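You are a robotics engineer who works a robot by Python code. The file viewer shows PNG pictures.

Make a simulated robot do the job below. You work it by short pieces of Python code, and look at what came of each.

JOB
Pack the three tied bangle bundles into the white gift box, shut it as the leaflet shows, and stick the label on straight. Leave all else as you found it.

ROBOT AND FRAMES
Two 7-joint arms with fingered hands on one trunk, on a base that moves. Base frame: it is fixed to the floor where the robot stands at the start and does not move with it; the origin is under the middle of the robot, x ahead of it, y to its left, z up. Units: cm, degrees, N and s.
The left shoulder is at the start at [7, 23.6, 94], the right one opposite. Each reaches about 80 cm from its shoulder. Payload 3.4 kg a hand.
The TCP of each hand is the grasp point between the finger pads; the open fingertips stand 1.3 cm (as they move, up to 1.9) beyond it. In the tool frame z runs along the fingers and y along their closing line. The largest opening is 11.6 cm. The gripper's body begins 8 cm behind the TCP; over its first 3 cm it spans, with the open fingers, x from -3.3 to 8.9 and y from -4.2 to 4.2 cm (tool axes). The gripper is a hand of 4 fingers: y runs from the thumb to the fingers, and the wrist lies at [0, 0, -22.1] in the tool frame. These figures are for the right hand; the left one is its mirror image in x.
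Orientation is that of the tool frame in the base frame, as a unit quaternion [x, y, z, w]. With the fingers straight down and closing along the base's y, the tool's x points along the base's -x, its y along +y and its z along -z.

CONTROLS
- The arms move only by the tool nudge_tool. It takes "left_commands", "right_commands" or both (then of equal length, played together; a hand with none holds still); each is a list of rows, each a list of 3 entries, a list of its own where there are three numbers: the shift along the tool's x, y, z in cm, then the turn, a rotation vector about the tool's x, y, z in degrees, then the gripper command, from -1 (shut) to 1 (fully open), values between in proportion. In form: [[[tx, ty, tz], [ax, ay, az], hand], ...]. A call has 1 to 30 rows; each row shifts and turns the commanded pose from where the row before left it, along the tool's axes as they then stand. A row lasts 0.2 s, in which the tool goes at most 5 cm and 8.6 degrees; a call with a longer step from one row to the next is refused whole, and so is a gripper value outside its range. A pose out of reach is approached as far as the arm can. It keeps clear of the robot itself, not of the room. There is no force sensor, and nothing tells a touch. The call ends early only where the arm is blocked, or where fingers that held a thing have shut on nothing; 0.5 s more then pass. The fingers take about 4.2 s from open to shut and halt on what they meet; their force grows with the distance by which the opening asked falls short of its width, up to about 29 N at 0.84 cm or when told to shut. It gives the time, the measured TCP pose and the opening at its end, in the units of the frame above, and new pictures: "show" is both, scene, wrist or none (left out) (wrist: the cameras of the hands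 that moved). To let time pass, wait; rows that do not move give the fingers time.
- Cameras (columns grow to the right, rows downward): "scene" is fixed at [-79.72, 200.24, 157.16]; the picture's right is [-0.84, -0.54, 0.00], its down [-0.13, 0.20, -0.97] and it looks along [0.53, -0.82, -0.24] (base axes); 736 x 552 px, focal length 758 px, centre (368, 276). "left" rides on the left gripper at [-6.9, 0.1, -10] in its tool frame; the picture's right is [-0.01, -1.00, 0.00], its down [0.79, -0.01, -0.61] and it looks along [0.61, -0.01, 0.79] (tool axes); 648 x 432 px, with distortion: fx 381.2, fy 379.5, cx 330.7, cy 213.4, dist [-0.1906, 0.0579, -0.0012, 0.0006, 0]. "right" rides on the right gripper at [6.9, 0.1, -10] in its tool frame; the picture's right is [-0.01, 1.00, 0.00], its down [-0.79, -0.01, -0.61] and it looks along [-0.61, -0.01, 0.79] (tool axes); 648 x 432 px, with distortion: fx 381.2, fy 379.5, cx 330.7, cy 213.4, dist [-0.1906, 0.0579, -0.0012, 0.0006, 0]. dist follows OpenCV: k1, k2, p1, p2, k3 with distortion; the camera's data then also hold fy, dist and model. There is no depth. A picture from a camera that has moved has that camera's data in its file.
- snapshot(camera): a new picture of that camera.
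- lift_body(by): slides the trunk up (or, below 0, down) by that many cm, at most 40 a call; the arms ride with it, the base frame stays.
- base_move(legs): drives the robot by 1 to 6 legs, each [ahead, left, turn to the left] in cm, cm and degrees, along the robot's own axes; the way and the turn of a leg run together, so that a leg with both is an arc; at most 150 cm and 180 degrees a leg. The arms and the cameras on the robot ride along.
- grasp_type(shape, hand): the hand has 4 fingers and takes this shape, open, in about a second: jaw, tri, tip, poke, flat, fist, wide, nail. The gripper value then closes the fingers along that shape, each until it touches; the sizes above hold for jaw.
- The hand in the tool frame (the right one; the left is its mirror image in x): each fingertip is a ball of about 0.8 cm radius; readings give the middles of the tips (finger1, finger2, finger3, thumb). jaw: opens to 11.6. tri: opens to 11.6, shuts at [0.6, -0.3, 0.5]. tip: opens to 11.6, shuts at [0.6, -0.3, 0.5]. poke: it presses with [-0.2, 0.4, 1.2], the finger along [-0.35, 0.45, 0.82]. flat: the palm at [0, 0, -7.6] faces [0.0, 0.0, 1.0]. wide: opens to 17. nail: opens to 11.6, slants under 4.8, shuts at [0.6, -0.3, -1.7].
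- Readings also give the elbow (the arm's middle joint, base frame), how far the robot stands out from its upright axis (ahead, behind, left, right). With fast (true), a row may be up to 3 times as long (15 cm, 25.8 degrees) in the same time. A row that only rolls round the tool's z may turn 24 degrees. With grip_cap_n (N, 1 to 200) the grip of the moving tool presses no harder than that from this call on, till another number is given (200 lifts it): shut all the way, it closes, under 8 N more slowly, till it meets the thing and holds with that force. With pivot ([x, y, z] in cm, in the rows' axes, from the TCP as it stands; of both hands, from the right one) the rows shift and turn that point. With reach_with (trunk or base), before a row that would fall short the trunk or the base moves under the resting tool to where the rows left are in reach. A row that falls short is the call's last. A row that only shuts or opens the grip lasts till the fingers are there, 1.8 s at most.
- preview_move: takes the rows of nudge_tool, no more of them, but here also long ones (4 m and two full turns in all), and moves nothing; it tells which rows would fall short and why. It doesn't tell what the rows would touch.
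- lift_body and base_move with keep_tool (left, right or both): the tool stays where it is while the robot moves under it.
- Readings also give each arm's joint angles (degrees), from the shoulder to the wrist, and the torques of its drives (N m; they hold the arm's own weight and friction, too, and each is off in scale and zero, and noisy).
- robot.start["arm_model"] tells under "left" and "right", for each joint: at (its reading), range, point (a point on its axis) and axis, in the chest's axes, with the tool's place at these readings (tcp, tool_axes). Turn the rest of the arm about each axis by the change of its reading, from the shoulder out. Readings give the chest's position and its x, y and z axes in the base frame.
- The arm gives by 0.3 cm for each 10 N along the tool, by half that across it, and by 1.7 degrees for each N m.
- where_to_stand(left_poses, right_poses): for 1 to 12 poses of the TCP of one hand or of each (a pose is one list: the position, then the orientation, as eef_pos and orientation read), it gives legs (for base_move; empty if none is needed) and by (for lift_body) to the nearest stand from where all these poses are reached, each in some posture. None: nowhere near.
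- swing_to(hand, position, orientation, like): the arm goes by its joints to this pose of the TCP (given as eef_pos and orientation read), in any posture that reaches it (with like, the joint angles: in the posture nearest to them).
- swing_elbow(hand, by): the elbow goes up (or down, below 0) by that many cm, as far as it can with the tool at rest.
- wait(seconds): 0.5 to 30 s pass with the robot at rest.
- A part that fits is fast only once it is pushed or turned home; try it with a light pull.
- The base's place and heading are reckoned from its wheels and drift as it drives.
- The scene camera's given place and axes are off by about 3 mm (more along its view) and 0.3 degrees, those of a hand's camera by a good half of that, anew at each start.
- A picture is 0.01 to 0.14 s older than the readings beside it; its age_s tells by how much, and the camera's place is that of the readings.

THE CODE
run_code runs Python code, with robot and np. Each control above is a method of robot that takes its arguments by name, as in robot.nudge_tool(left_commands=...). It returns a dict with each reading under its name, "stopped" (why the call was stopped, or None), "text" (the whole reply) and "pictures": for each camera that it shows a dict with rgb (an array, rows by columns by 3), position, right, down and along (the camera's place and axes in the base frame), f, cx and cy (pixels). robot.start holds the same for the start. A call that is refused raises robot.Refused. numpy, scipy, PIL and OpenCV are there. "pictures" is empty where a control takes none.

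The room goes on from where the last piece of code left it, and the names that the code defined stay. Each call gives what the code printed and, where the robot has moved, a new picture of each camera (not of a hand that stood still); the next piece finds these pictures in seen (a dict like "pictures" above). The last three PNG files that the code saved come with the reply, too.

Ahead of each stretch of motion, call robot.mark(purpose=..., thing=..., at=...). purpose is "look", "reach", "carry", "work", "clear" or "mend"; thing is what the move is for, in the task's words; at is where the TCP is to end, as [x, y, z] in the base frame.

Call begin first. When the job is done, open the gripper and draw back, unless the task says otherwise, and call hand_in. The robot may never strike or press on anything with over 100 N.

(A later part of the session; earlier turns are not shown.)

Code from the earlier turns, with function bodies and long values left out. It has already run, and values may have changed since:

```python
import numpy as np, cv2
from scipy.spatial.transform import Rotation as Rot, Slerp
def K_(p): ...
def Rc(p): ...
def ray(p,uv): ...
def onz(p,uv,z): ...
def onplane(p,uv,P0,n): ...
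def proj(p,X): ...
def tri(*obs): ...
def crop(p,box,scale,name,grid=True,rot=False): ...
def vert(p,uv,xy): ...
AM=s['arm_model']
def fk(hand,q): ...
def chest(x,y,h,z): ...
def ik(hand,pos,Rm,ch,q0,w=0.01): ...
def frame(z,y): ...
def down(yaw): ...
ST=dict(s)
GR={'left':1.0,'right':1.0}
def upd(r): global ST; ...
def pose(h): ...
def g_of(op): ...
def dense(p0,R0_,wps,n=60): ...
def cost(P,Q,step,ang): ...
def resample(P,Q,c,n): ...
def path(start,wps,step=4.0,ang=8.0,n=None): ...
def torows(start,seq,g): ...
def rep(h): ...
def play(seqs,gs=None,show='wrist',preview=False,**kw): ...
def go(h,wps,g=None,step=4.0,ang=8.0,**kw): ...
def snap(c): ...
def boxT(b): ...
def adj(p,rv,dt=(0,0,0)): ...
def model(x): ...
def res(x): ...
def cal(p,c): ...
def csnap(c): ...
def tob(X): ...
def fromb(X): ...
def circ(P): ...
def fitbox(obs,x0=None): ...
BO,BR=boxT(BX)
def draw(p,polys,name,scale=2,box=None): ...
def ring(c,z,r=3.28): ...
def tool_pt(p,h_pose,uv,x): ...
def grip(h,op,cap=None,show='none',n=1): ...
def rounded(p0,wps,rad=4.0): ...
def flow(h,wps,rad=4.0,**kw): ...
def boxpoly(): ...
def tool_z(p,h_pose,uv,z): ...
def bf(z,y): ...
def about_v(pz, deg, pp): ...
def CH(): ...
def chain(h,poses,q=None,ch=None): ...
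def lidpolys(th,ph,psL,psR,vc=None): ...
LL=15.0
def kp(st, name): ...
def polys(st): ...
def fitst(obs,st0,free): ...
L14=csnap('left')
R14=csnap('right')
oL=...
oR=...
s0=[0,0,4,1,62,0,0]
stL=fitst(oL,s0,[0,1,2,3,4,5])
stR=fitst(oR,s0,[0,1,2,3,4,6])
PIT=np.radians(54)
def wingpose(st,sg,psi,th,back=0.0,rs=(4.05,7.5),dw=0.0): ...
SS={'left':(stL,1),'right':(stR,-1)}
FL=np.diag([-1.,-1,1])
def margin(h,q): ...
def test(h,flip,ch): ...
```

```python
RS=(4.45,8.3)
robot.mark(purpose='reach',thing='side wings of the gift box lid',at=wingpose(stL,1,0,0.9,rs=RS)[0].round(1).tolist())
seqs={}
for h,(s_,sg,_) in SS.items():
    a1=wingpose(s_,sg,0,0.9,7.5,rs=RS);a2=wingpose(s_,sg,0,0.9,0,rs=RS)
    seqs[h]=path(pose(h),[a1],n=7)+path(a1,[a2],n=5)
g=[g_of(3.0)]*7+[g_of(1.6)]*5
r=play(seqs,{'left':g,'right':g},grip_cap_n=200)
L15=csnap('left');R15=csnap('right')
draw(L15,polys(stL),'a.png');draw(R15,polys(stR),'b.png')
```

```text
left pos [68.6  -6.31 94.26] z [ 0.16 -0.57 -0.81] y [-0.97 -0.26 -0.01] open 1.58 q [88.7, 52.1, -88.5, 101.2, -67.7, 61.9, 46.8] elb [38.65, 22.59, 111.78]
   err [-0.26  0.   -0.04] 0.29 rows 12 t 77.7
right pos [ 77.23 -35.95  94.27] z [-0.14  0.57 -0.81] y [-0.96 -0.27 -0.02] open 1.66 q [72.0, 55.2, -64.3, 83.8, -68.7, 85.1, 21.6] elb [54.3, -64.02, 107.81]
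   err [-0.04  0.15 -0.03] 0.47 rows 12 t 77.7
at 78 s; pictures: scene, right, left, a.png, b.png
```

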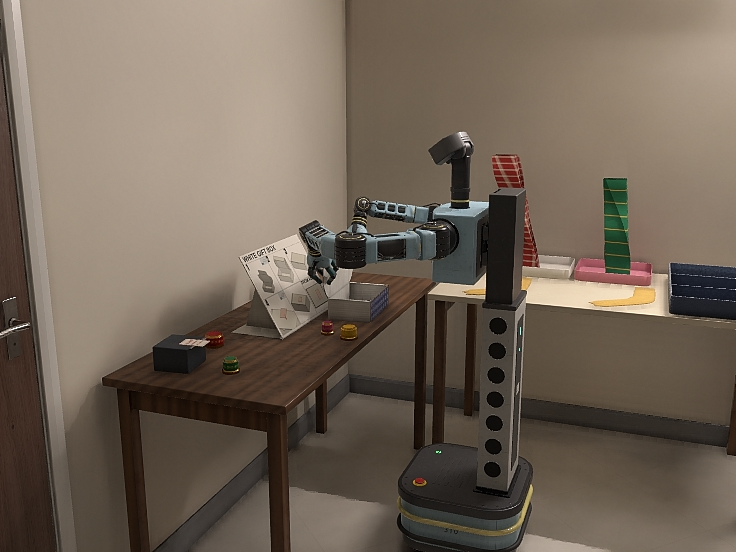

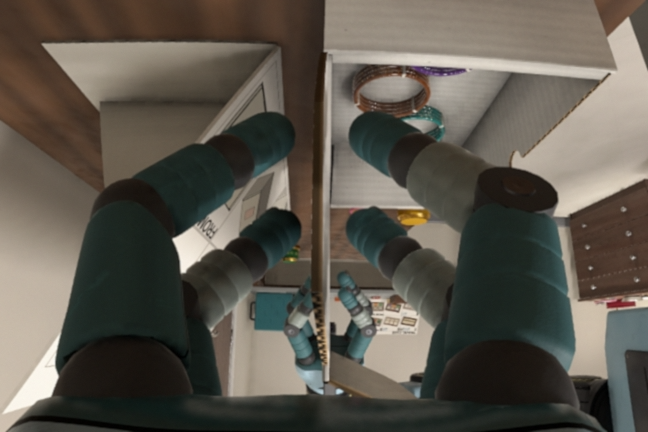

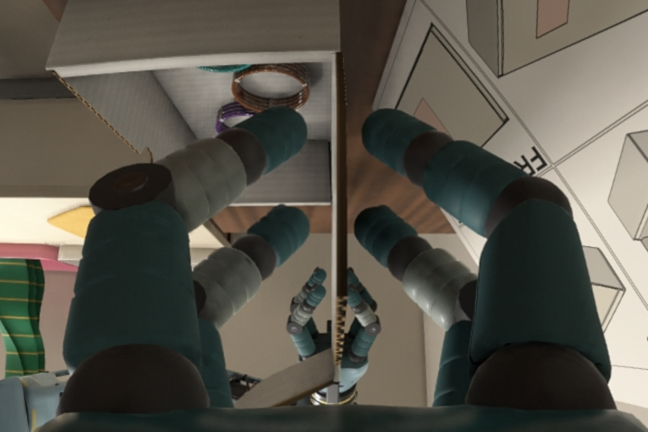

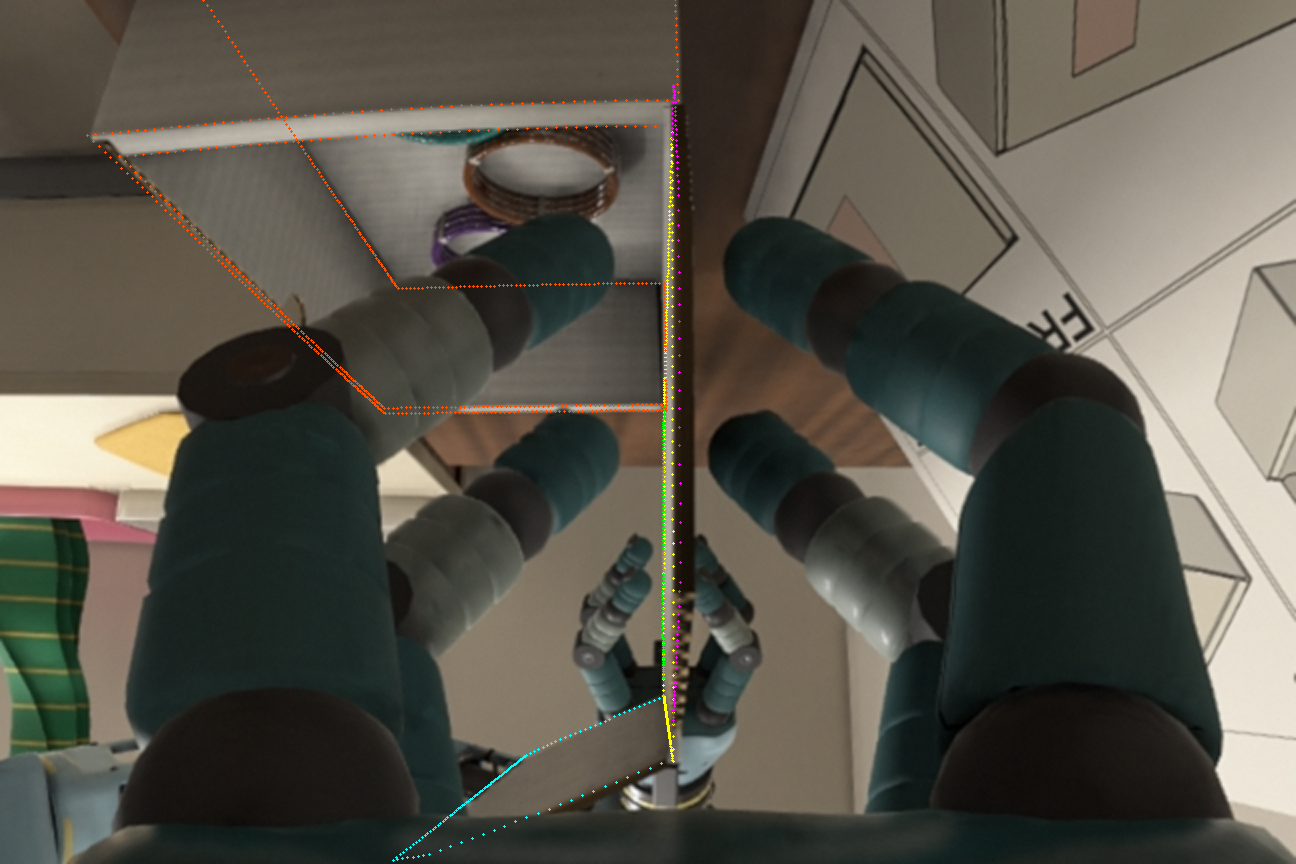

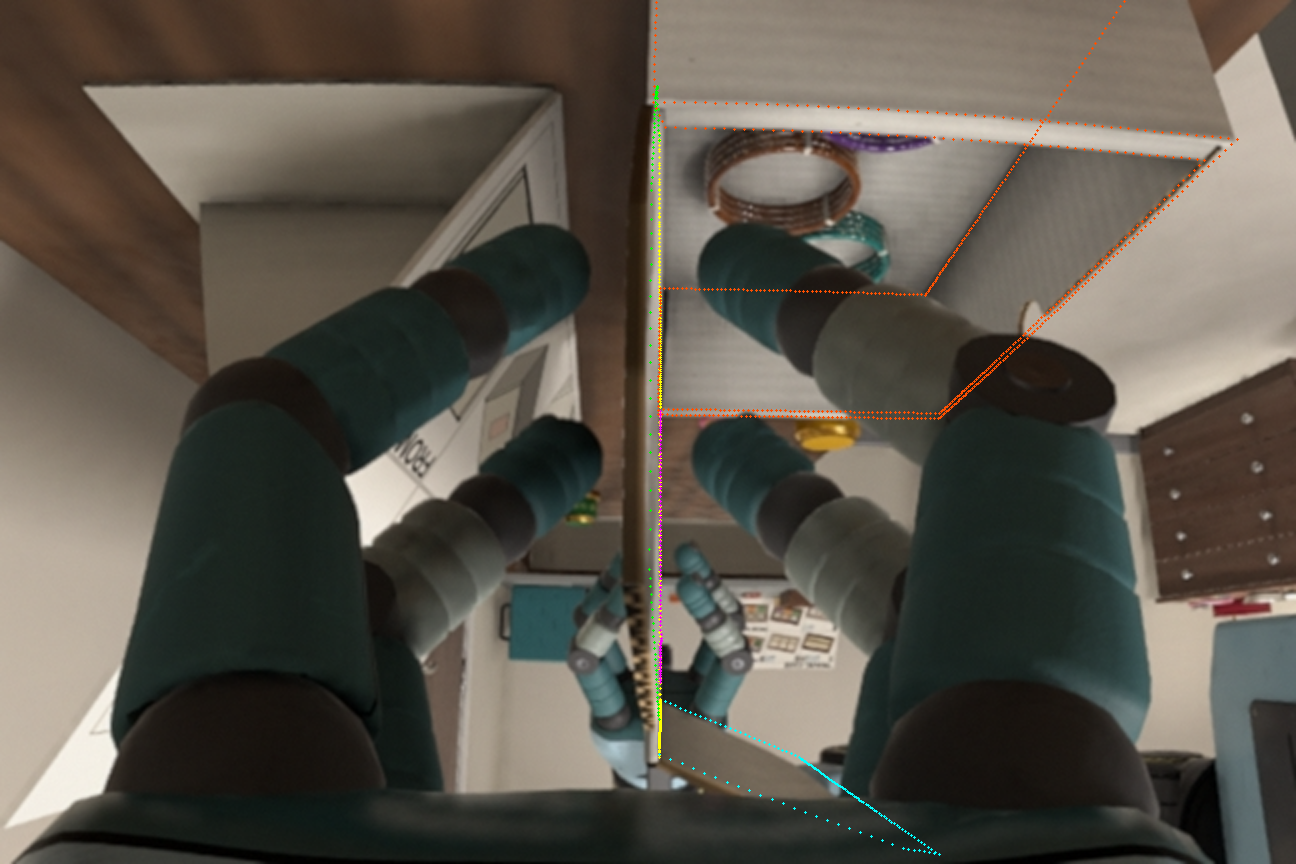

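```python
def wingbasis(st,sg,psi,th):
    q=np.array(st,float);q[3]=th;q[5]=q[6]=psi;nm='wL' if sg>0 else 'wR'
    O=kp(q,(nm,0,0));er=kp(q,(nm,1,0))-O;es=kp(q,(nm,0,1))-O;return O,er,es,-sg*np.cross(er,es)   # last: toward the wing's inner side
robot.mark(purpose='work',thing='side wings of the gift box lid',at=wingpose(stL,1,60,0.9,rs=RS)[0].round(1).tolist())
seqs={h:[wingpose(s_,sg,p_,0.6,rs=RS,dw=0.05) for p_ in [0,2,6,12,19,26,33,40,47,54,60]] for h,(s_,sg,_) in SS.items()}
r=play(seqs,{'left':g_of(0.75),'right':g_of(0.75)})
L16=csnap('left');R16=csnap('right');S16=csnap('scene')
a_=stL.copy();a_[5:]=56;b_=stR.copy();b_[5:]=56
draw(L16,polys(a_),'a.png');draw(R16,polys(b_),'b.png')
```

```text
left pos [65.67 -9.65 94.17] z [ 0.58 -0.14 -0.8 ] y [-0.24 -0.97 -0.01] open 0.99 q [97.5, 47.6, -97.0, 131.3, -120.8, 68.0, 155.6] elb [40.29, 21.51, 113.95]
   err [ 0.12 -0.03 -0.09] 0.66 rows 11 t 80.5
right pos [ 72.76 -35.19  94.32] z [ 0.42  0.43 -0.8 ] y [-0.72  0.7  -0.01] open 0.71 q [72.3, 76.1, -71.0, 129.5, -105.2, 59.3, 111.4] elb [46.87, -70.2, 109.8]
   err [ 0.03 -0.22  0.06] 0.29 rows 11 t 80.5
at 81 s; pictures: scene, right, left, a.png, b.png
```

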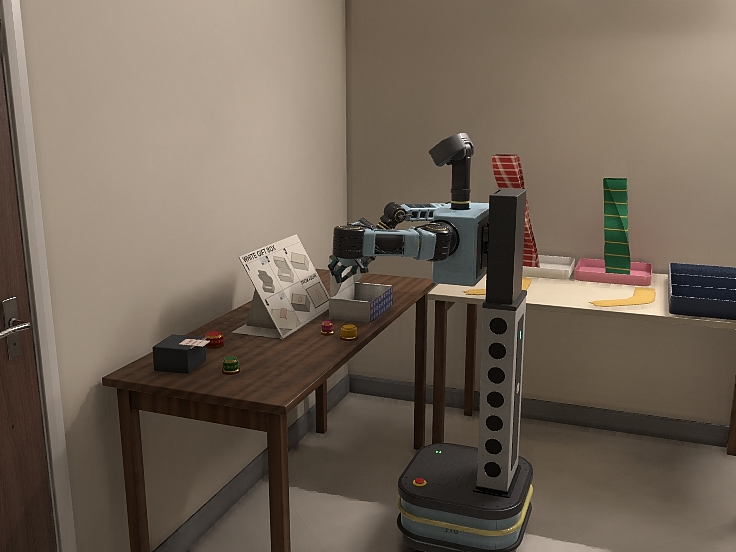

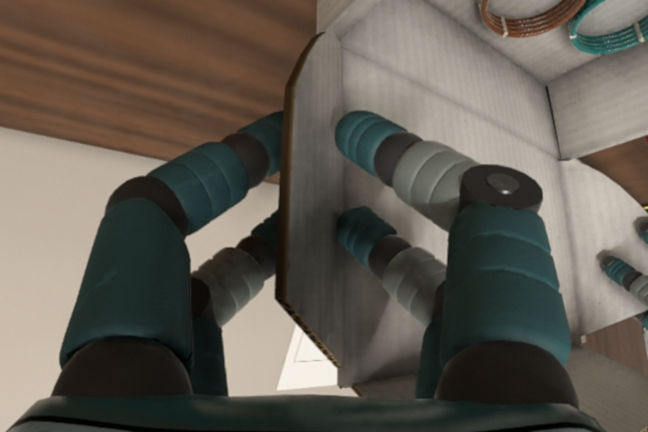

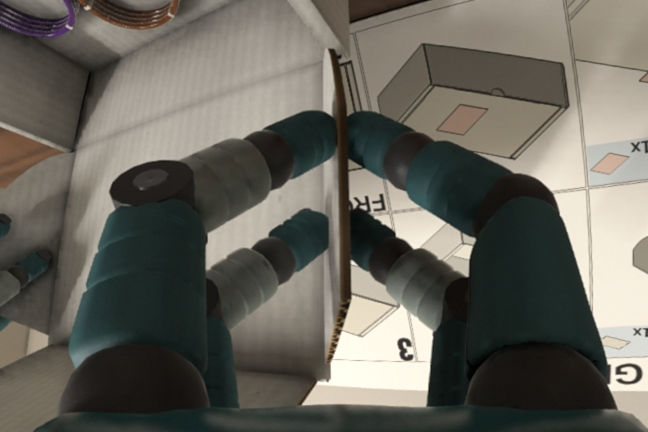

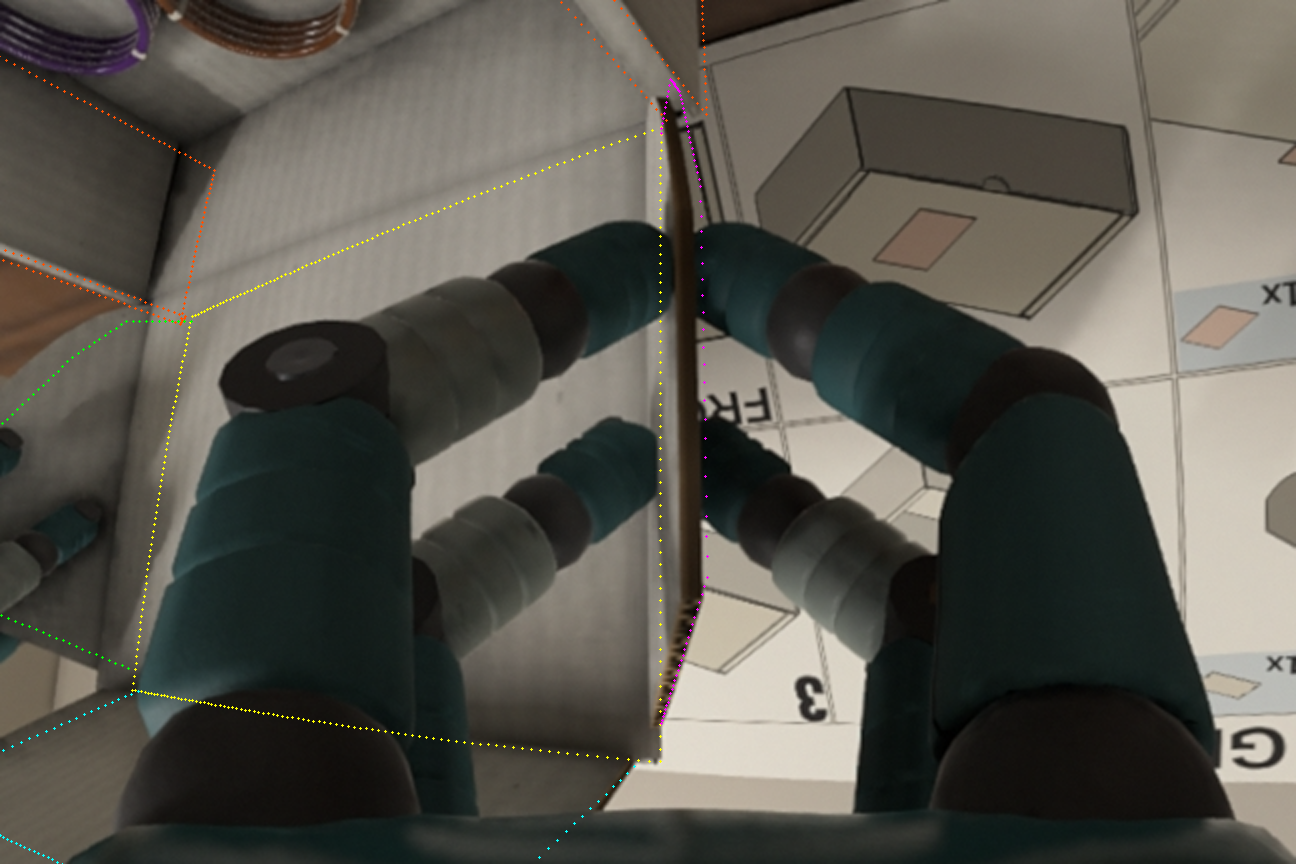

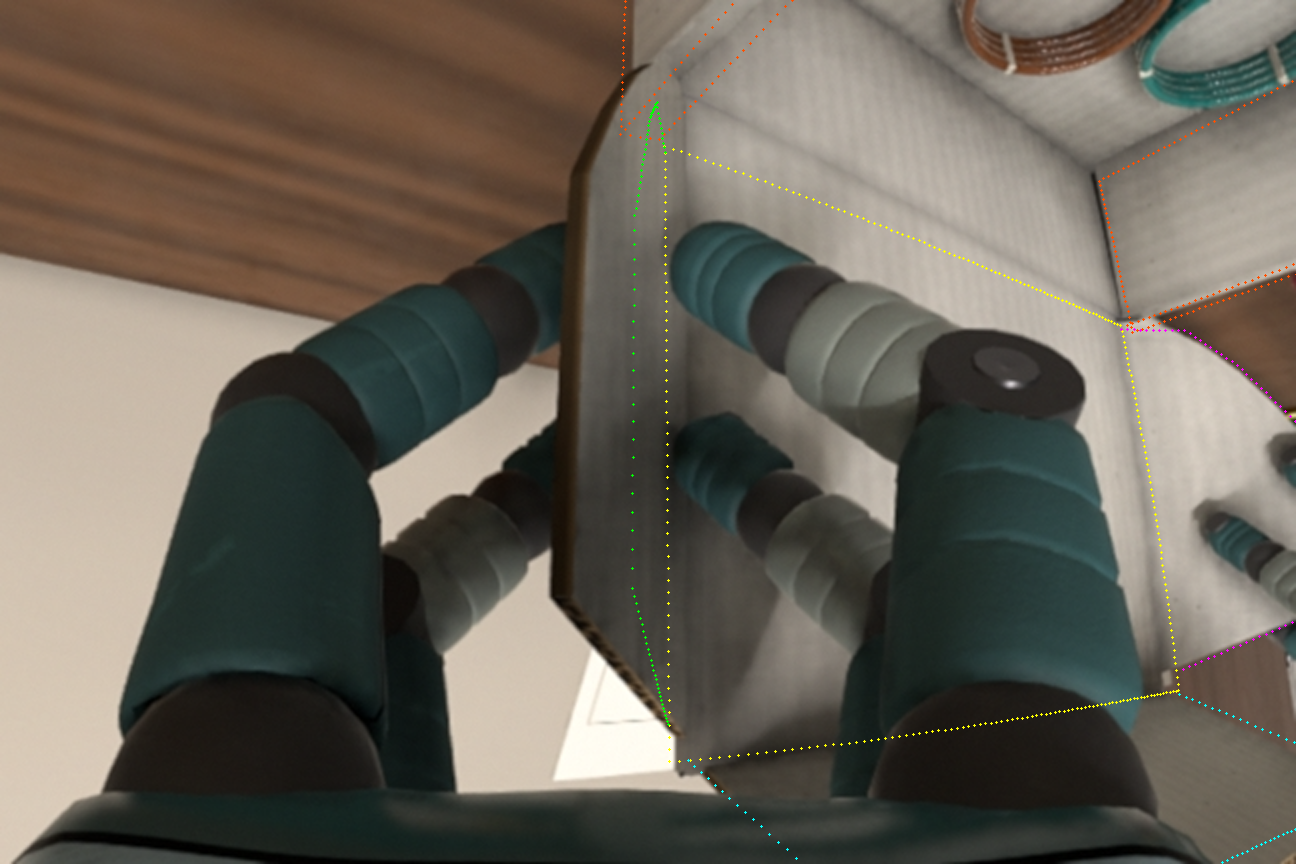

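```python
print(ST['left_fingertips'],ST['right_fingertips'])
oL=[(('box',7.55,-11.4,78.15),L16,(90,73)),(('lid',-11.15,0),L16,(76,152)),(('lid',-11.15,15),L16,(52,346)),(('lid',11.1,15),L16,(324,380)),(('wL',6.65,11.9),L16,(346,299)),(('box',7.85,12.38,85.6),L16,(349,60)),(('lid',11.15,0),L16,(324,63))]
oR=[(('box',7.55,11.4,78.15),R16,(547,87)),(('lid',11.15,0),R16,(560,161)),(('lid',11.1,15),R16,(584,341)),(('lid',-11.1,15),R16,(341,387)),(('wR',6.65,11.9),R16,(281,298)),(('wR',6.65,6.4),R16,(290,88)),(('lid',-11.15,0),R16,(342,47))]
stL=fitst(oL,a_,[0,1,2,3,5]);stR=fitst(oR,b_,[0,1,2,3,6])
draw(L16,polys(stL),'a.png');draw(R16,polys(stR),'b.png');draw(S16,polys(stL),'c.png',8,(310,225,410,330))
```

```text
[[-1.97, 0.6, 0.23], [1.9, 0.72, 0.16], [1.88, -0.64, 0.23], [-1.81, -0.9, 0.26]] [[1.88, 1.17, 0.53], [-1.91, 1.21, 0.48], [-1.92, -1.16, 0.45], [1.83, -1.16, 0.54]]
state [-0.93  0.4  -0.15 -1.29 66.69 60.13 56.  ] res [ 1.2  1.7  0.  -0.  -1.8 -1.6  2.8 -1.8 -0.  -0.8 -2.3 -1.4 -0.5  0.7]
state [-1.02  1.01  0.27 -1.31 67.34 56.   43.12] res [ 0.1 -2.2  0.5 -1.1 -1.6  4.4  0.3 -1.6 -0.9  0.   0.8 -1.8  0.9  3.6]
at 81 s; pictures: a.png, b.png, c.png
```

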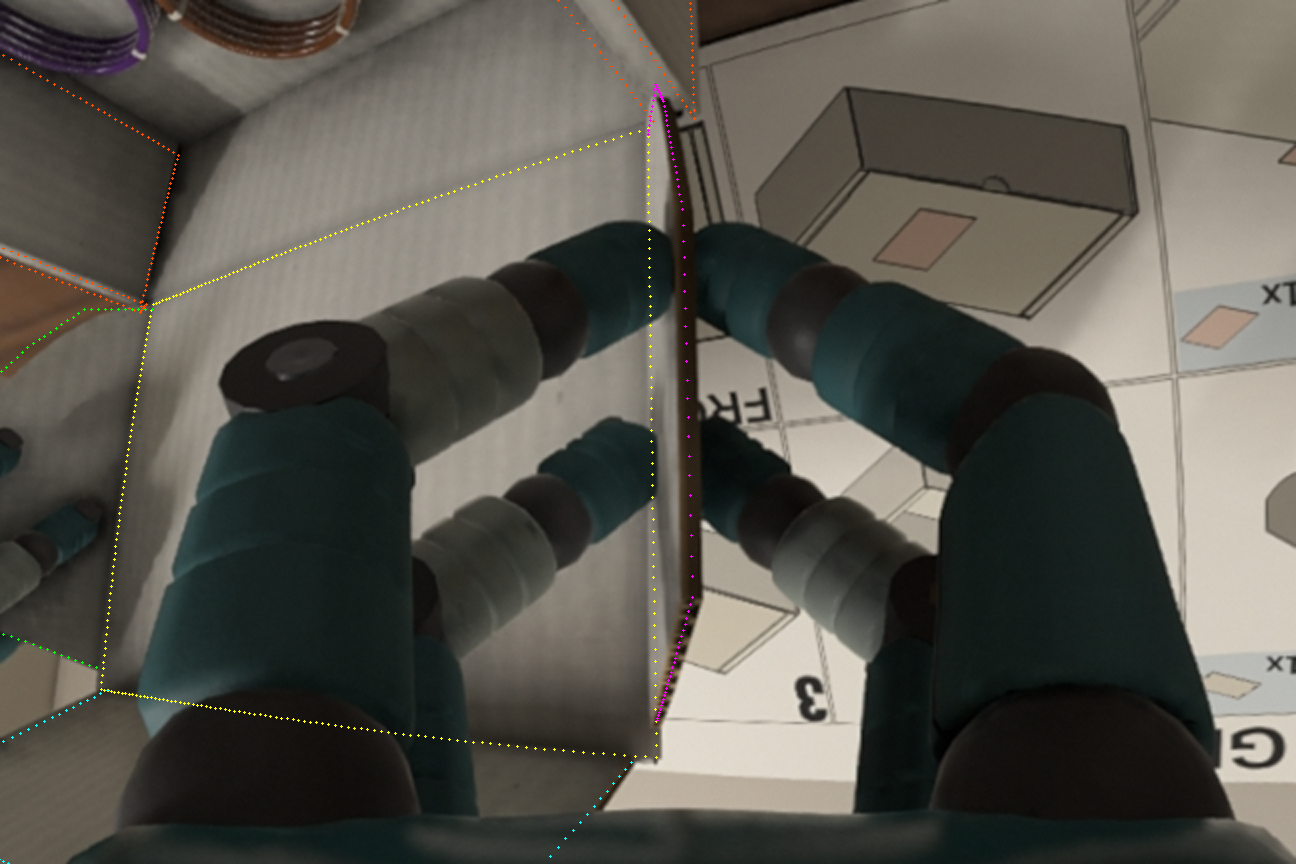

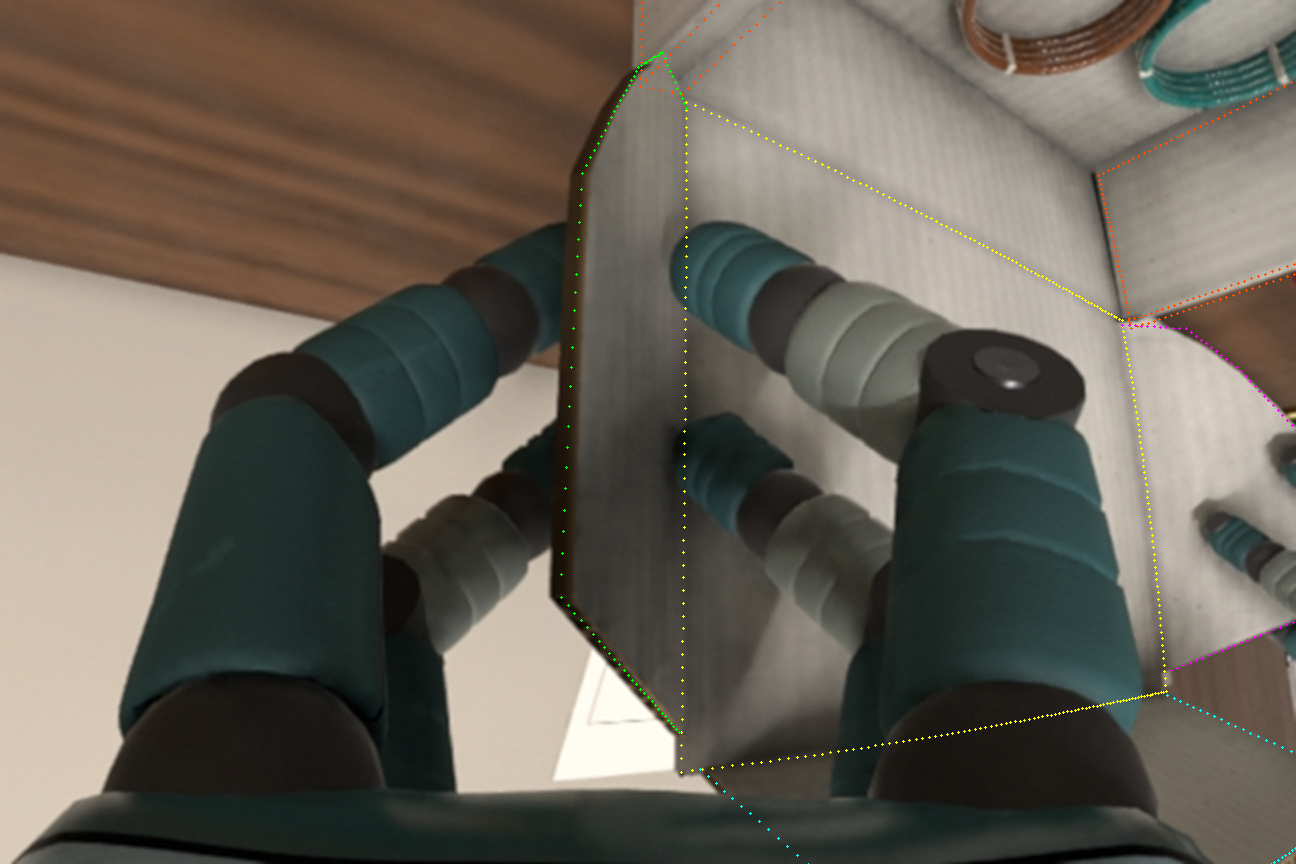

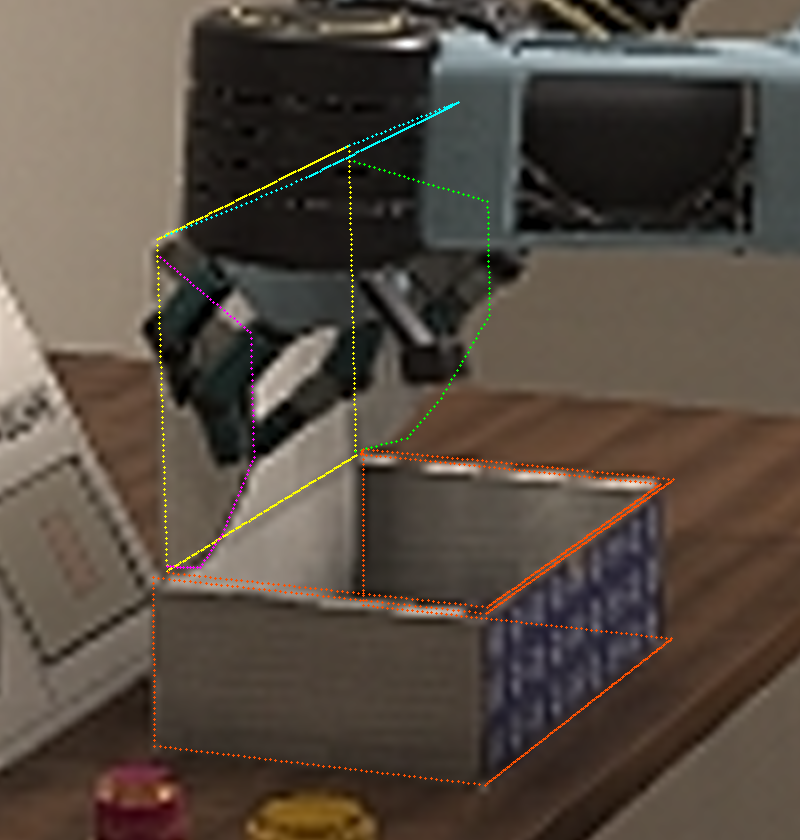

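```python
SS={'left':(stL,1),'right':(stR,-1)}
def about_crease(st,sg,deg,pp):
    O,er,es,c=wingbasis(st,sg,0,st[3]);Rr=Rot.from_rotvec(sg*es*np.radians(deg)).as_matrix();return O+Rr@(pp[0]-O),Rr@pp[1]
def P2tool(sg,op): return np.array([1.9*sg,-(op/2+.8),.5])
def pushpose(st,sg,psi,r2,s2,R,op):
    O,er,es,c=wingbasis(st,sg,psi,st[3]);return O+r2*er+s2*es-0.95*c-R@P2tool(sg,op),R
seqs={};gs={};RQ={}
for h,(s_,sg) in SS.items():
    tot,g0={'left':(8,64),'right':(22,56)}[h]
    sq=[about_crease(s_,sg,tot*t,pose(h)) for t in (.25,.5,.75,1)]
    p,R=sq[-1];RQ[h]=R;O,er,es,c=wingbasis(s_,sg,g0+tot,s_[3]);X=p+R@P2tool(sg,.6)-O
    r0,s2=X@er,X@es;print(h,r0,s2,X@c)
    for t in np.linspace(0,1,7)[1:]:
        sq.append(pushpose(s_,sg,(g0+tot)*(1-t*t)+92*t*t,r0+(3.1-r0)*t,s2,R,.5+2.7*t))
    seqs[h]=sq;gs[h]=[GR[h]]*4+[g_of(3.2)]*6
    chain(h,sq[3::3])
r=play(seqs,gs)
L17=csnap('left');R17=csnap('right');S17=csnap('scene')
a_=stL.copy();a_[5:]=92;b_=stR.copy();b_[5:]=92
draw(L17,polys(a_),'a.png');draw(R17,polys(b_),'b.png')
```

```text
left 3.1578938283534583 9.270215829298515 -1.3621618955516313
   left [ 2.39 13.32 94.18] [  97.   42.  -97.  130. -123.   75.  167.] 0.0 elb [-14.  47. 114.] wr [-10.  17. 112.]
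   left [ 1.94 12.08 94.18] [  97.   39.  -97.  130. -123.   76.  169.] 0.0 elb [-13.  46. 114.] wr [-11.  16. 112.]
   left [ 1.44 10.65 94.17] [  97.   36.  -96.  129. -123.   77.  171.] 0.0 elb [-13.  45. 115.] wr [-11.  15. 112.]
right 1.588457087073452 9.458278899990411 -1.6837835799673697
   right [  3.77 -11.4   94.34] [  73.   67.  -72.  135. -123.   75.  146.] 0.0 elb [-24. -40. 109.] wr [ -9. -14. 112.]
   right [  2.66 -10.1   94.35] [  73.   66.  -72.  137. -124.   78.  149.] 0.0 elb [-23. -40. 109.] wr [-10. -13. 112.]
   right [ 1.57 -9.   94.36] [  73.   64.  -72.  139. -125.   80.  152.] 0.0 elb [-23. -40. 109.] wr [-11. -12. 112.]
left pos [ 65.11 -13.06  94.1 ] z [ 0.6  -0.06 -0.8 ] y [-0.11 -0.99 -0.01] open 2.87 q [96.5, 36.5, -96.3, 129.8, -124.3, 77.7, 171.2] elb [44.45, 17.55, 114.47]
   err [-0.    0.07 -0.07] 0.12 rows 10 t 83.1
right pos [ 69.06 -32.45  94.23] z [ 0.55  0.23 -0.81] y [-0.4   0.92 -0.01] open 2.73 q [72.2, 64.4, -72.0, 139.9, -125.9, 80.2, 152.8] elb [51.34, -66.93, 108.66]
   err [-0.13 -0.1  -0.13] 0.58 rows 10 t 83.1
at 83 s; pictures: scene, right, left, a.png, b.png
```

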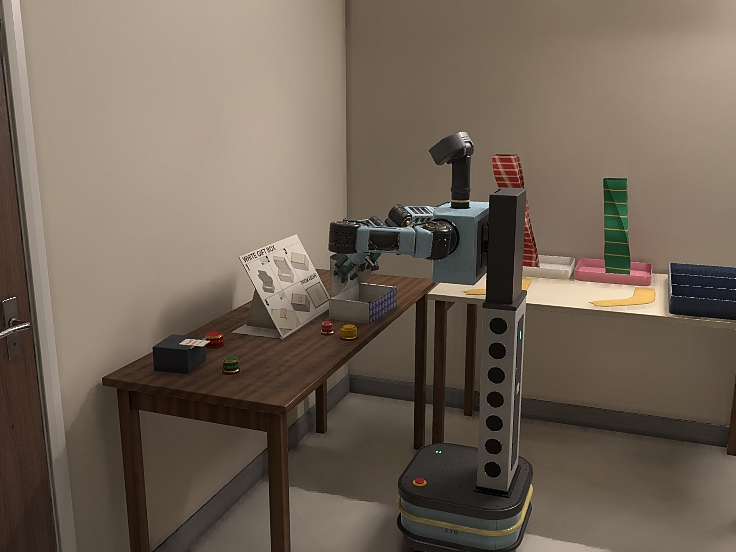

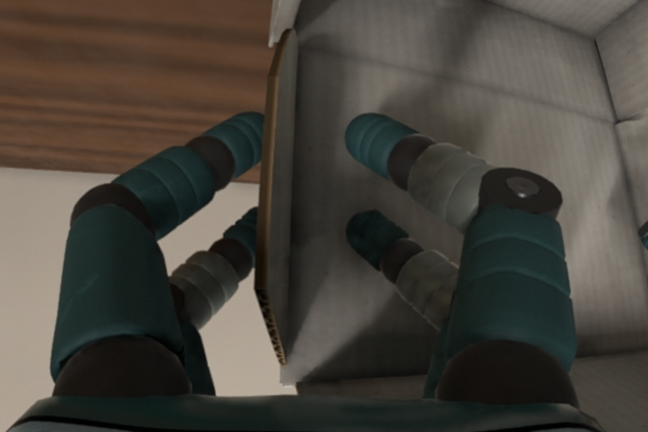

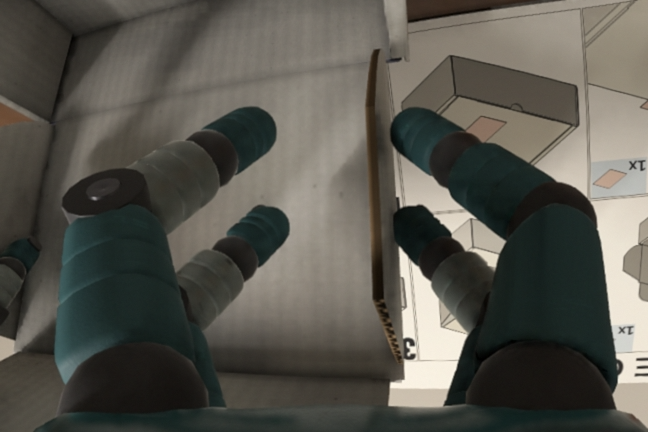

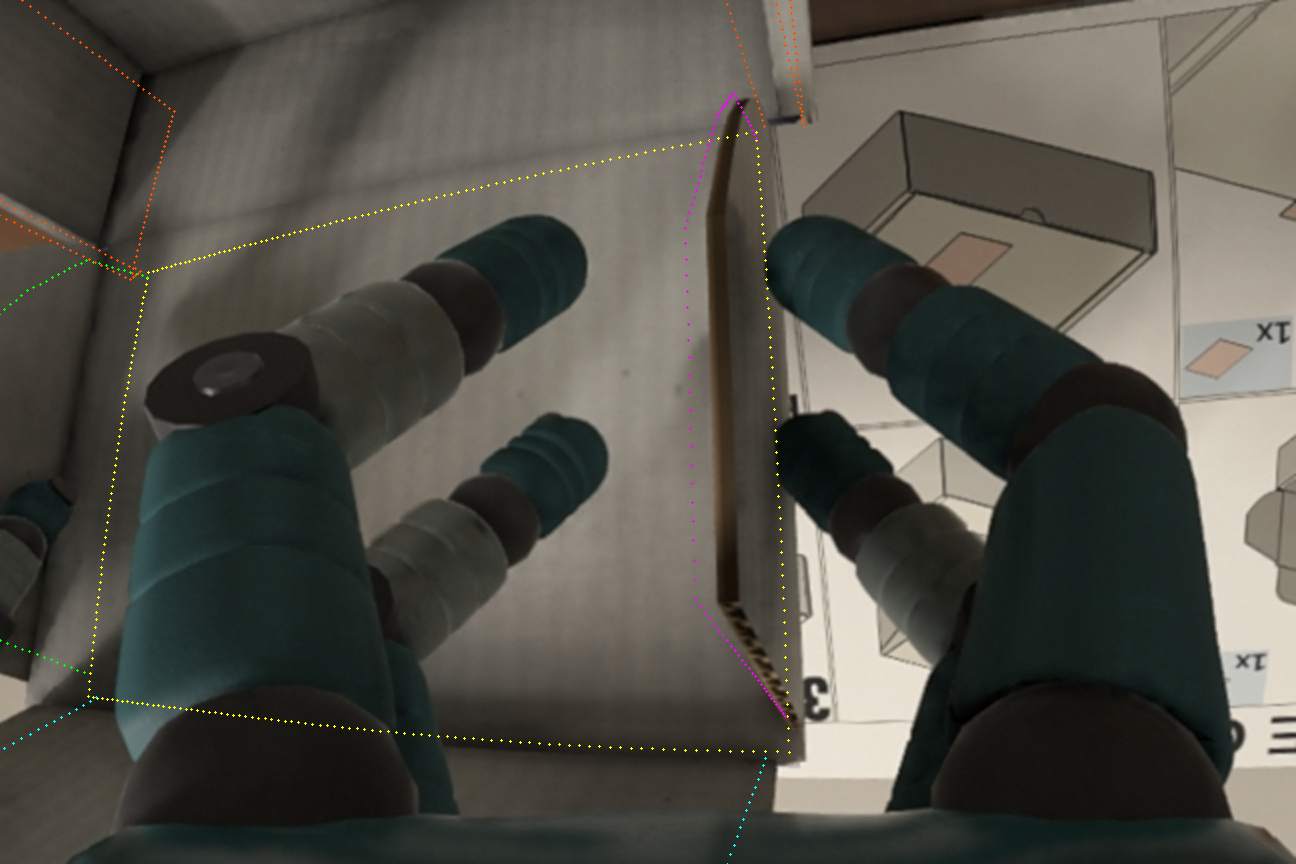

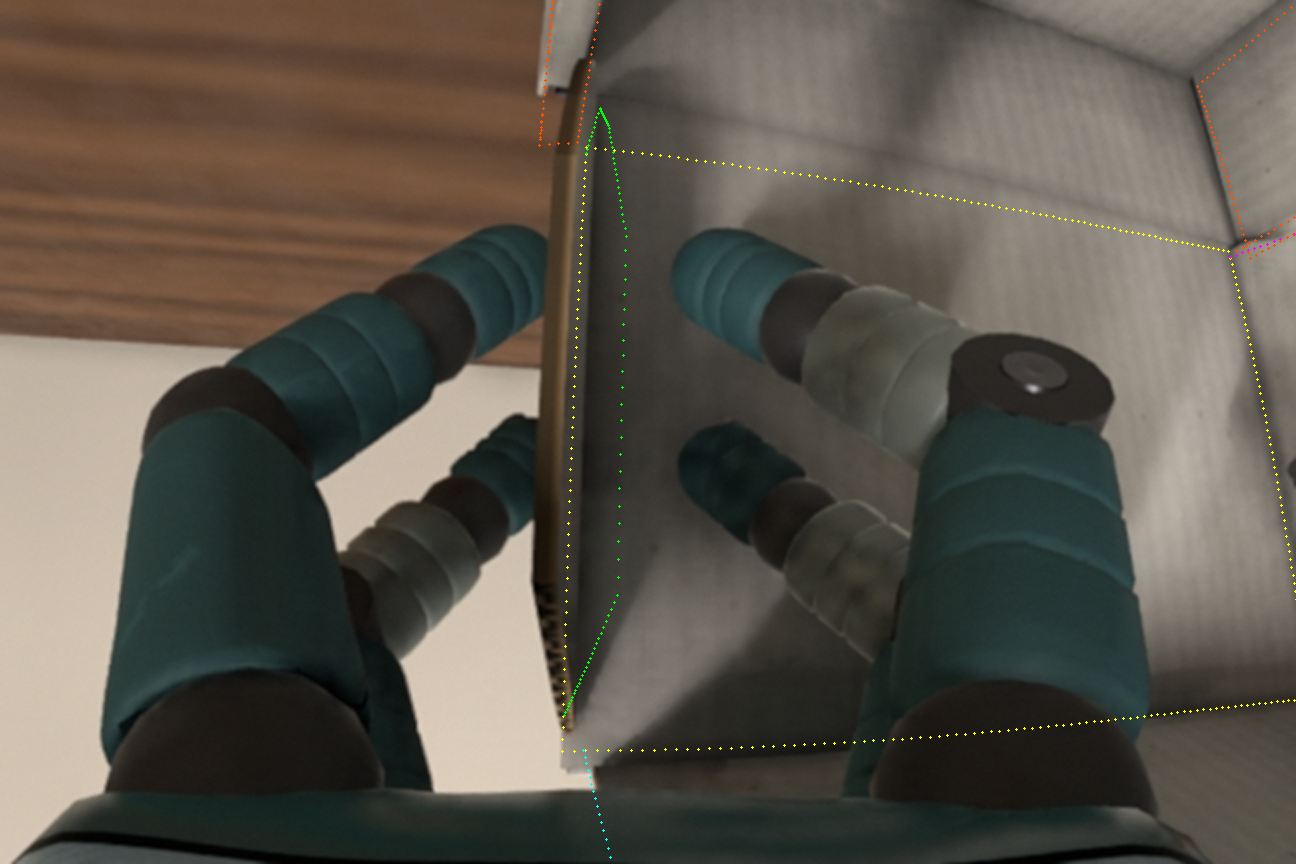

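```python
oL=[(('box',7.55,-11.4,78.15),L17,(73,37)),(('lid',-11.15,0),L17,(54,123)),(('lid',-11.15,15),L17,(16,352)),(('lid',11.1,15),L17,(400,379)),(('wL',6.65,11.9),L17,(364,301)),(('wL',6.65,6.4),L17,(358,107)),(('box',7.85,12.38,85.6),L17,(408,60))]
oR=[(('box',7.55,11.4,78.15),R17,(596,38)),(('lid',11.15,0),R17,(615,123)),(('lid',-11.1,15),R17,(283,384)),(('wR',6.65,11.9),R17,(272,291)),(('wR',6.65,6.4),R17,(283,77)),(('box',7.85,-12.38,85.6),R17,(269,47))]
stL=fitst(oL,a_,[0,1,2,3,5]);stR=fitst(oR,b_,[0,1,2,3,6])
SS={'left':(stL,1),'right':(stR,-1)}
def tips_lid(h):
    s_,sg=SS[h];p,R=pose(h);O,ew,es,en=wingbasis(s_,sg,0,s_[3])
    T=np.array(ST[h+'_fingertips'])@R.T+p-O;print(h,'tips (w,n,s)',np.c_[T@ew,T@en,T@es].round(1).tolist())
r=upd(robot.snapshot(camera='left'));print(ST['left_opening'],ST['right_opening'],ST['time_s'])
tips_lid('left');tips_lid('right')
```

```text
state [-2.08  1.39 -4.64 -1.56 66.69 94.71 92.  ] res [ 0.6 -1.5 -0.5 -0.7  0.9 -2.3 -0.4 -2.6  0.5 -1.7 -0.6  0.1 -0.4 -0.5]
state [-2.13  1.46 -3.96 -1.3  67.34 92.   79.35] res [-1.5 -0.5  1.1  0.1 -0.3 -2.3 -0.3 -0.7  0.3  0.2  0.7 -0.6]
2.87 2.73 83.1
left tips (w,n,s) [[-3.0, 6.8, 6.9], [-3.4, 3.9, 9.4], [0.6, 2.9, 9.3], [0.8, 5.9, 6.9]]
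right tips (w,n,s) [[-1.6, 5.3, 7.2], [-2.6, 2.5, 9.5], [0.7, 1.3, 9.3], [1.4, 4.4, 7.1]]
at 83 s; pictures: none, as the robot has not moved
```

```python
def straddle(st,th,ph,a=3.8,b=3.2,v=0.0,sg=-1):
    q=np.array(st,float);q[3]=th;q[4]=ph
    C=kp(q,('flap',v,0));df=kp(q,('flap',v,1))-C;dl=kp(q,('lid',v,LL-1))-C;ev=kp(q,('flap',v+1,0))-C
    A=C+a*df+0.95*np.cross(ev,df);B=C+b*dl-0.95*np.cross(ev,dl)
    y=(A-B);D=np.linalg.norm(y);y/=D;z=np.cross(y,ev)
    return ((A+B)/2-0.5*z,frame(z,y)),D-1.6
stN=np.array([0.5,1.0,0,0,67,93,93])
print(straddle(stN,40,112)[0][1][:,2]@BR,tob(straddle(stN,40,112)[0][0]),straddle(stN,40,112)[1])
RSH={'left':(4.4,8.1),'right':(2.9,8.2)}
def test2(h,ch,verbose=False):
    sg=1 if h=='left' else -1
    ps=[pose(h)]+[wingpose(stN,sg,93,t,rs=RSH[h]) for t in (0,13,26,39)]+[wingpose(stN,sg,88,39,4,rs=RSH[h])]
    ps2=[straddle(stN,t,112,v=sg*3)[0] for t in (39,68)]
    out=[];q=np.array(ST[h+'_joint angles'])
    for P in (ps,ps2):
        E=0;M=np.full(7,999.)
        for p,R in P:
            q,e,pts=ik(h,p,R,ch,q);E=max(E,e);M=np.minimum(M,margin(h,q))
            if verbose: print(h,q.round(),round(e,1),tob(pts[3]).round(),tob(pts[5]).round())
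        out+=[round(float(E),1),M[3:].round()];q[6]=70
    return out
for (u,v) in [(-48,1),(-53,1),(-58,1),(-53,7)]:
    for zc in (92,97,102,107):
        B=fromb([u,v,0]);ch=chest(B[0],B[1],11.3,zc)
        print(u,v,zc,*test2('left',ch),'|',*test2('right',ch))
```

```text
[ 0.19 -0.   -0.98] [-1.44  1.   95.21] 3.9120121385006885
-48 1 92 3.6 [0. 0. 1. 0.] 0.0 [23. 57.  0. 81.] | 2.5 [0. 1. 4. 0.] 0.0 [23. 57.  0. 82.]
-48 1 97 4.4 [0. 0. 6. 0.] 0.0 [19. 47.  0. 80.] | 3.4 [ 0.  0. 10.  0.] 0.0 [19. 46.  0. 81.]
-48 1 102 6.1 [ 0.  0. 12.  0.] 0.0 [16. 36.  0. 81.] | 5.2 [ 0.  0. 14.  0.] 0.0 [16. 35.  0. 81.]
-48 1 107 8.5 [ 0.  0. 18.  0.] 0.0 [15. 24.  0. 83.] | 7.8 [ 0.  0. 20.  0.] 0.0 [15. 23.  0. 83.]
-53 1 92 0.2 [ 0.  0. 16.  0.] 0.0 [32. 50.  0. 91.] | 0.0 [ 3.  2. 14.  0.] 0.0 [32. 49.  0. 91.]
-53 1 97 2.8 [ 0.  0. 20.  0.] 0.0 [28. 40.  0. 90.] | 2.1 [ 2.  0. 18.  0.] 0.0 [28. 40.  0. 91.]
-53 1 102 5.3 [ 1.  0. 22.  0.] 0.0 [25. 30.  0. 91.] | 4.6 [ 3.  0. 21.  0.] 0.0 [25. 29.  0. 92.]
-53 1 107 7.7 [ 3.  0. 26.  0.] 0.0 [24. 23.  4. 90.] | 7.0 [ 5.  0. 25.  0.] 0.0 [24. 23.  4. 90.]
-58 1 92 0.0 [10.  0. 25.  0.] 0.0 [ 39.  38.   0. 103.] | 0.0 [13.  3. 19.  0.] 0.0 [ 38.  37.   0. 104.]
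-58 1 97 2.3 [ 9.  0. 28.  0.] 0.0 [ 38.  30.   0. 103.] | 1.7 [12.  0. 23.  0.] 0.0 [ 38.  30.   0. 103.]
-58 1 102 4.7 [11.  0. 31.  0.] 0.0 [ 35.  26.   4. 100.] | 4.0 [13.  0. 26.  0.] 0.0 [ 36.  27.   4. 100.]
-58 1 107 7.0 [13.  0. 33.  0.] 0.0 [35. 22.  8. 97.] | 6.3 [16.  0. 30.  0.] 0.0 [35. 23.  9. 97.]
-53 7 92 1.1 [8. 0. 9. 0.] 0.0 [42. 45.  0. 90.] | 0.9 [ 0.  5. 15.  2.] 0.0 [25. 53.  0. 95.]
-53 7 97 3.5 [ 7.  0. 12.  0.] 0.0 [37. 36.  0. 89.] | 1.5 [ 0.  0. 19.  0.] 0.0 [20. 43.  0. 95.]
-53 7 102 6.0 [ 8.  0. 15.  0.] 0.0 [35. 26.  0. 90.] | 3.9 [ 0.  0. 23.  0.] 0.0 [18. 34.  3. 94.]
-53 7 107 8.3 [11.  0. 19.  0.] 0.0 [34. 18.  2. 90.] | 6.4 [ 1.  0. 28.  0.] 0.0 [17. 28.  8. 92.]
at 83 s; pictures: none, as the robot has not moved
```

```python
def ikm(hand,pos,Rm,ch,q0,mg=4):
    keep=AM[hand]['range'];AM[hand]['range']=(np.array(keep)+[mg,-mg]).tolist()
    try: return ik(hand,pos,Rm,ch,q0)
    finally: AM[hand]['range']=keep
def tiltposes(sN,yl,ths):
    Lp=[];Rp=[]
    for t in ths:
        q=np.array(sN,float);q[3]=t
        Lp.append(pushpose(q,1,96,2.9,9.3,wingpose(q,1,yl,t)[1],2.9));Rp.append(wingpose(q,-1,93,t,rs=RSH['right']))
    return Lp,Rp
def run(h,P,ch):
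    q=np.array(ST[h+'_joint angles']);E=[]
    for p,R in [pose(h)]+P:
        q,e,pts=ikm(h,p,R,ch,q,3);E.append(round(float(e),1))
    return E,q.round()
for (u,v) in [(-43.4,7.5),(-50,7.5),(-56,7.5),(-56,12)]:
  for by in (0,10):
    for zc in (92,98,104):
        B=fromb([u,v,0]);ch=chest(B[0],B[1],11.3,zc)
        Lp,Rp=tiltposes([0.5,1,by,0,67,95,95],55,(0,18,36))
        print(u,v,by,zc,*run('left',Lp,ch),'|',*run('right',Rp,ch))
```

```text
-43.4 7.5 0 92 [0.0, 0.0, 0.0, 4.1] [  97.   40.  -77.  141. -137.   87.  149.] | [0.0, 0.0, 0.0, 5.8] [  71.   43.  -51.  141. -152.  110.  159.]
-43.4 7.5 0 98 [0.0, 0.0, 0.0, 5.0] [  86.   38.  -86.  141. -156.   86.  152.] | [0.0, 0.0, 1.2, 7.0] [  72.   48.  -68.  141. -161.  101.  169.]
-43.4 7.5 0 104 [0.0, 0.0, 0.9, 4.7] [ 100.   36. -110.  141. -161.   80.  169.] | [0.0, 0.0, 2.3, 8.0] [  67.   55.  -71.  141. -161.   91.  169.]
-43.4 7.5 10 92 [0.0, 0.0, 0.0, 3.4] [ 109.   27.  -86.  141. -133.  102.  169.] | [0.0, 0.0, 0.0, 5.1] [  61.   55.  -40.  141. -142.   87.  149.]
-43.4 7.5 10 98 [0.0, 0.0, 0.4, 4.1] [  94.   24.  -93.  141. -153.  107.  169.] | [0.0, 0.0, 0.1, 6.2] [  45.   55.  -42.  141. -160.   78.  150.]
-43.4 7.5 10 104 [0.0, 0.0, 1.5, 4.1] [  88.   26. -100.  141. -161.  104.  169.] | [0.0, 0.0, 1.2, 6.4] [  73.   69.  -80.  141. -161.   65.  169.]
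-50 7.5 0 92 [0.0, 0.0, 0.0, 0.0] [  95.   49.  -82.  139. -145.   74.  146.] | [0.0, 0.0, 0.0, 0.6] [  82.   58.  -68.  141. -152.   89.  168.]
-50 7.5 0 98 [0.0, 0.0, 0.0, 0.0] [  88.   49.  -90.  140. -159.   72.  151.] | [0.0, 0.0, 0.0, 1.7] [  71.   59.  -69.  141. -161.   86.  169.]
-50 7.5 0 104 [0.0, 0.0, 0.0, 2.2] [ 108.   42. -116.  138. -161.   67.  169.] | [0.0, 0.0, 0.0, 4.5] [  67.   63.  -71.  141. -161.   80.  169.]
-50 7.5 10 92 [0.0, 0.0, 0.0, 0.0] [ 105.   38.  -90.  140. -143.   89.  161.] | [0.0, 0.0, 0.0, 0.0] [  77.   66.  -65.  139. -148.   71.  161.]
-50 7.5 10 98 [0.0, 0.0, 0.0, 0.0] [  99.   38.  -99.  141. -156.   89.  166.] | [0.0, 0.0, 0.0, 0.1] [  77.   69.  -78.  141. -161.   66.  169.]
-50 7.5 10 104 [0.0, 0.0, 0.0, 1.9] [  96.   36. -105.  138. -161.   87.  169.] | [0.0, 0.0, 0.0, 3.2] [  75.   69.  -82.  138. -161.   62.  169.]
-56 7.5 0 92 [0.0, 0.0, 0.0, 0.0] [  91.   46.  -80.  127. -145.   66.  139.] | [0.0, 0.0, 0.0, 0.0] [  83.   55.  -71.  130. -154.   81.  165.]
-56 7.5 0 98 [0.0, 0.0, 0.0, 0.0] [  84.   47.  -86.  128. -157.   64.  144.] | [0.0, 0.0, 0.0, 1.0] [  77.   57.  -75.  130. -161.   77.  169.]
-56 7.5 0 104 [0.0, 0.0, 0.0, 1.7] [ 106.   41. -116.  126. -161.   57.  166.] | [0.0, 0.0, 0.0, 3.9] [  74.   58.  -78.  128. -161.   73.  169.]
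-56 7.5 10 92 [0.0, 0.0, 0.0, 0.0] [ 100.   39.  -89.  129. -146.   81.  154.] | [0.0, 0.0, 0.0, 0.0] [  76.   59.  -65.  126. -149.   66.  155.]
-56 7.5 10 98 [0.0, 0.0, 0.0, 0.0] [  94.   38.  -95.  130. -158.   79.  159.] | [0.0, 0.0, 0.0, 0.0] [  68.   60.  -68.  127. -160.   61.  161.]
-56 7.5 10 104 [0.0, 0.0, 0.0, 1.3] [  99.   35. -109.  128. -161.   76.  169.] | [0.0, 0.0, 0.0, 2.6] [  69.   62.  -75.  125. -161.   56.  163.]
-56 12 0 92 [0.0, 0.0, 0.0, 0.0] [  94.   36.  -83.  122. -147.   70.  143.] | [0.0, 0.0, 0.0, 0.0] [  79.   64.  -67.  131. -151.   74.  162.]
-56 12 0 98 [0.0, 0.0, 0.0, 0.0] [  87.   37.  -89.  123. -158.   68.  148.] | [0.0, 0.0, 0.0, 0.4] [  76.   66.  -76.  132. -161.   69.  169.]
-56 12 0 104 [0.0, 0.0, 0.0, 1.2] [ 104.   31. -114.  121. -161.   61.  169.] | [0.0, 0.0, 0.0, 3.3] [  73.   67.  -78.  130. -161.   65.  169.]
-56 12 10 92 [0.0, 0.0, 0.0, 0.0] [ 103.   28.  -91.  123. -146.   83.  158.] | [0.0, 0.0, 0.0, 0.0] [  74.   68.  -62.  126. -145.   58.  151.]
-56 12 10 98 [0.0, 0.0, 0.0, 0.0] [  97.   28.  -98.  124. -156.   82.  163.] | [0.0, 0.0, 0.0, 0.0] [  66.   69.  -65.  128. -157.   53.  158.]
-56 12 10 104 [0.0, 0.0, 0.0, 0.9] [  95.   26. -106.  122. -161.   80.  169.] | [0.0, 0.0, 0.0, 1.1] [  16.   41.  -15.  125. -161.   56.  122.]
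at 83 s; pictures: none, as the robot has not moved
```

```python
print(r.keys())
print(robot.preview_move(left_commands=[[[0,0,0],[0,0,0],GR['left']]],right_commands=[[[0,0,0],[0,0,0],GR['right']]]))
L18=csnap('left');R18=csnap('right')
draw(L18,polys(stL),'a.png');draw(R18,polys(stR),'b.png')
```

```text
dict_keys(['stopped', 'text', 'taken', 'pictures'])
{'stopped': None, 'text': 'every row is in reach\nleft fingertips at the last pose, as now bent (base frame): [[63.6, -15.7, 92.6], [66.6, -16.0, 94.9], [67.3, -10.3, 94.8], [64.2, -10.4, 92.6]]\nright fingertips at the last pose, as now bent (base frame): [[67.0, -30.7, 92.7], [69.8, -29.4, 95.0], [71.8, -33.8, 95.0], [69.0, -35.1, 92.8]]', 'every row is in reach': '', 'left fingertips at the last pose, as now bent (base frame)': [[63.6, -15.7, 92.6], [66.6, -16.0, 94.9], [67.3, -10.3, 94.8], [64.2, -10.4, 92.6]], 'right fingertips at the last pose, as now bent (base frame)': [[67.0, -30.7, 92.7], [69.8, -29.4, 95.0], [71.8, -33.8, 95.0], [69.0, -35.1, 92.8]], 'pictures': {}}
at 83 s; pictures: scene, right, a.png, b.png
```

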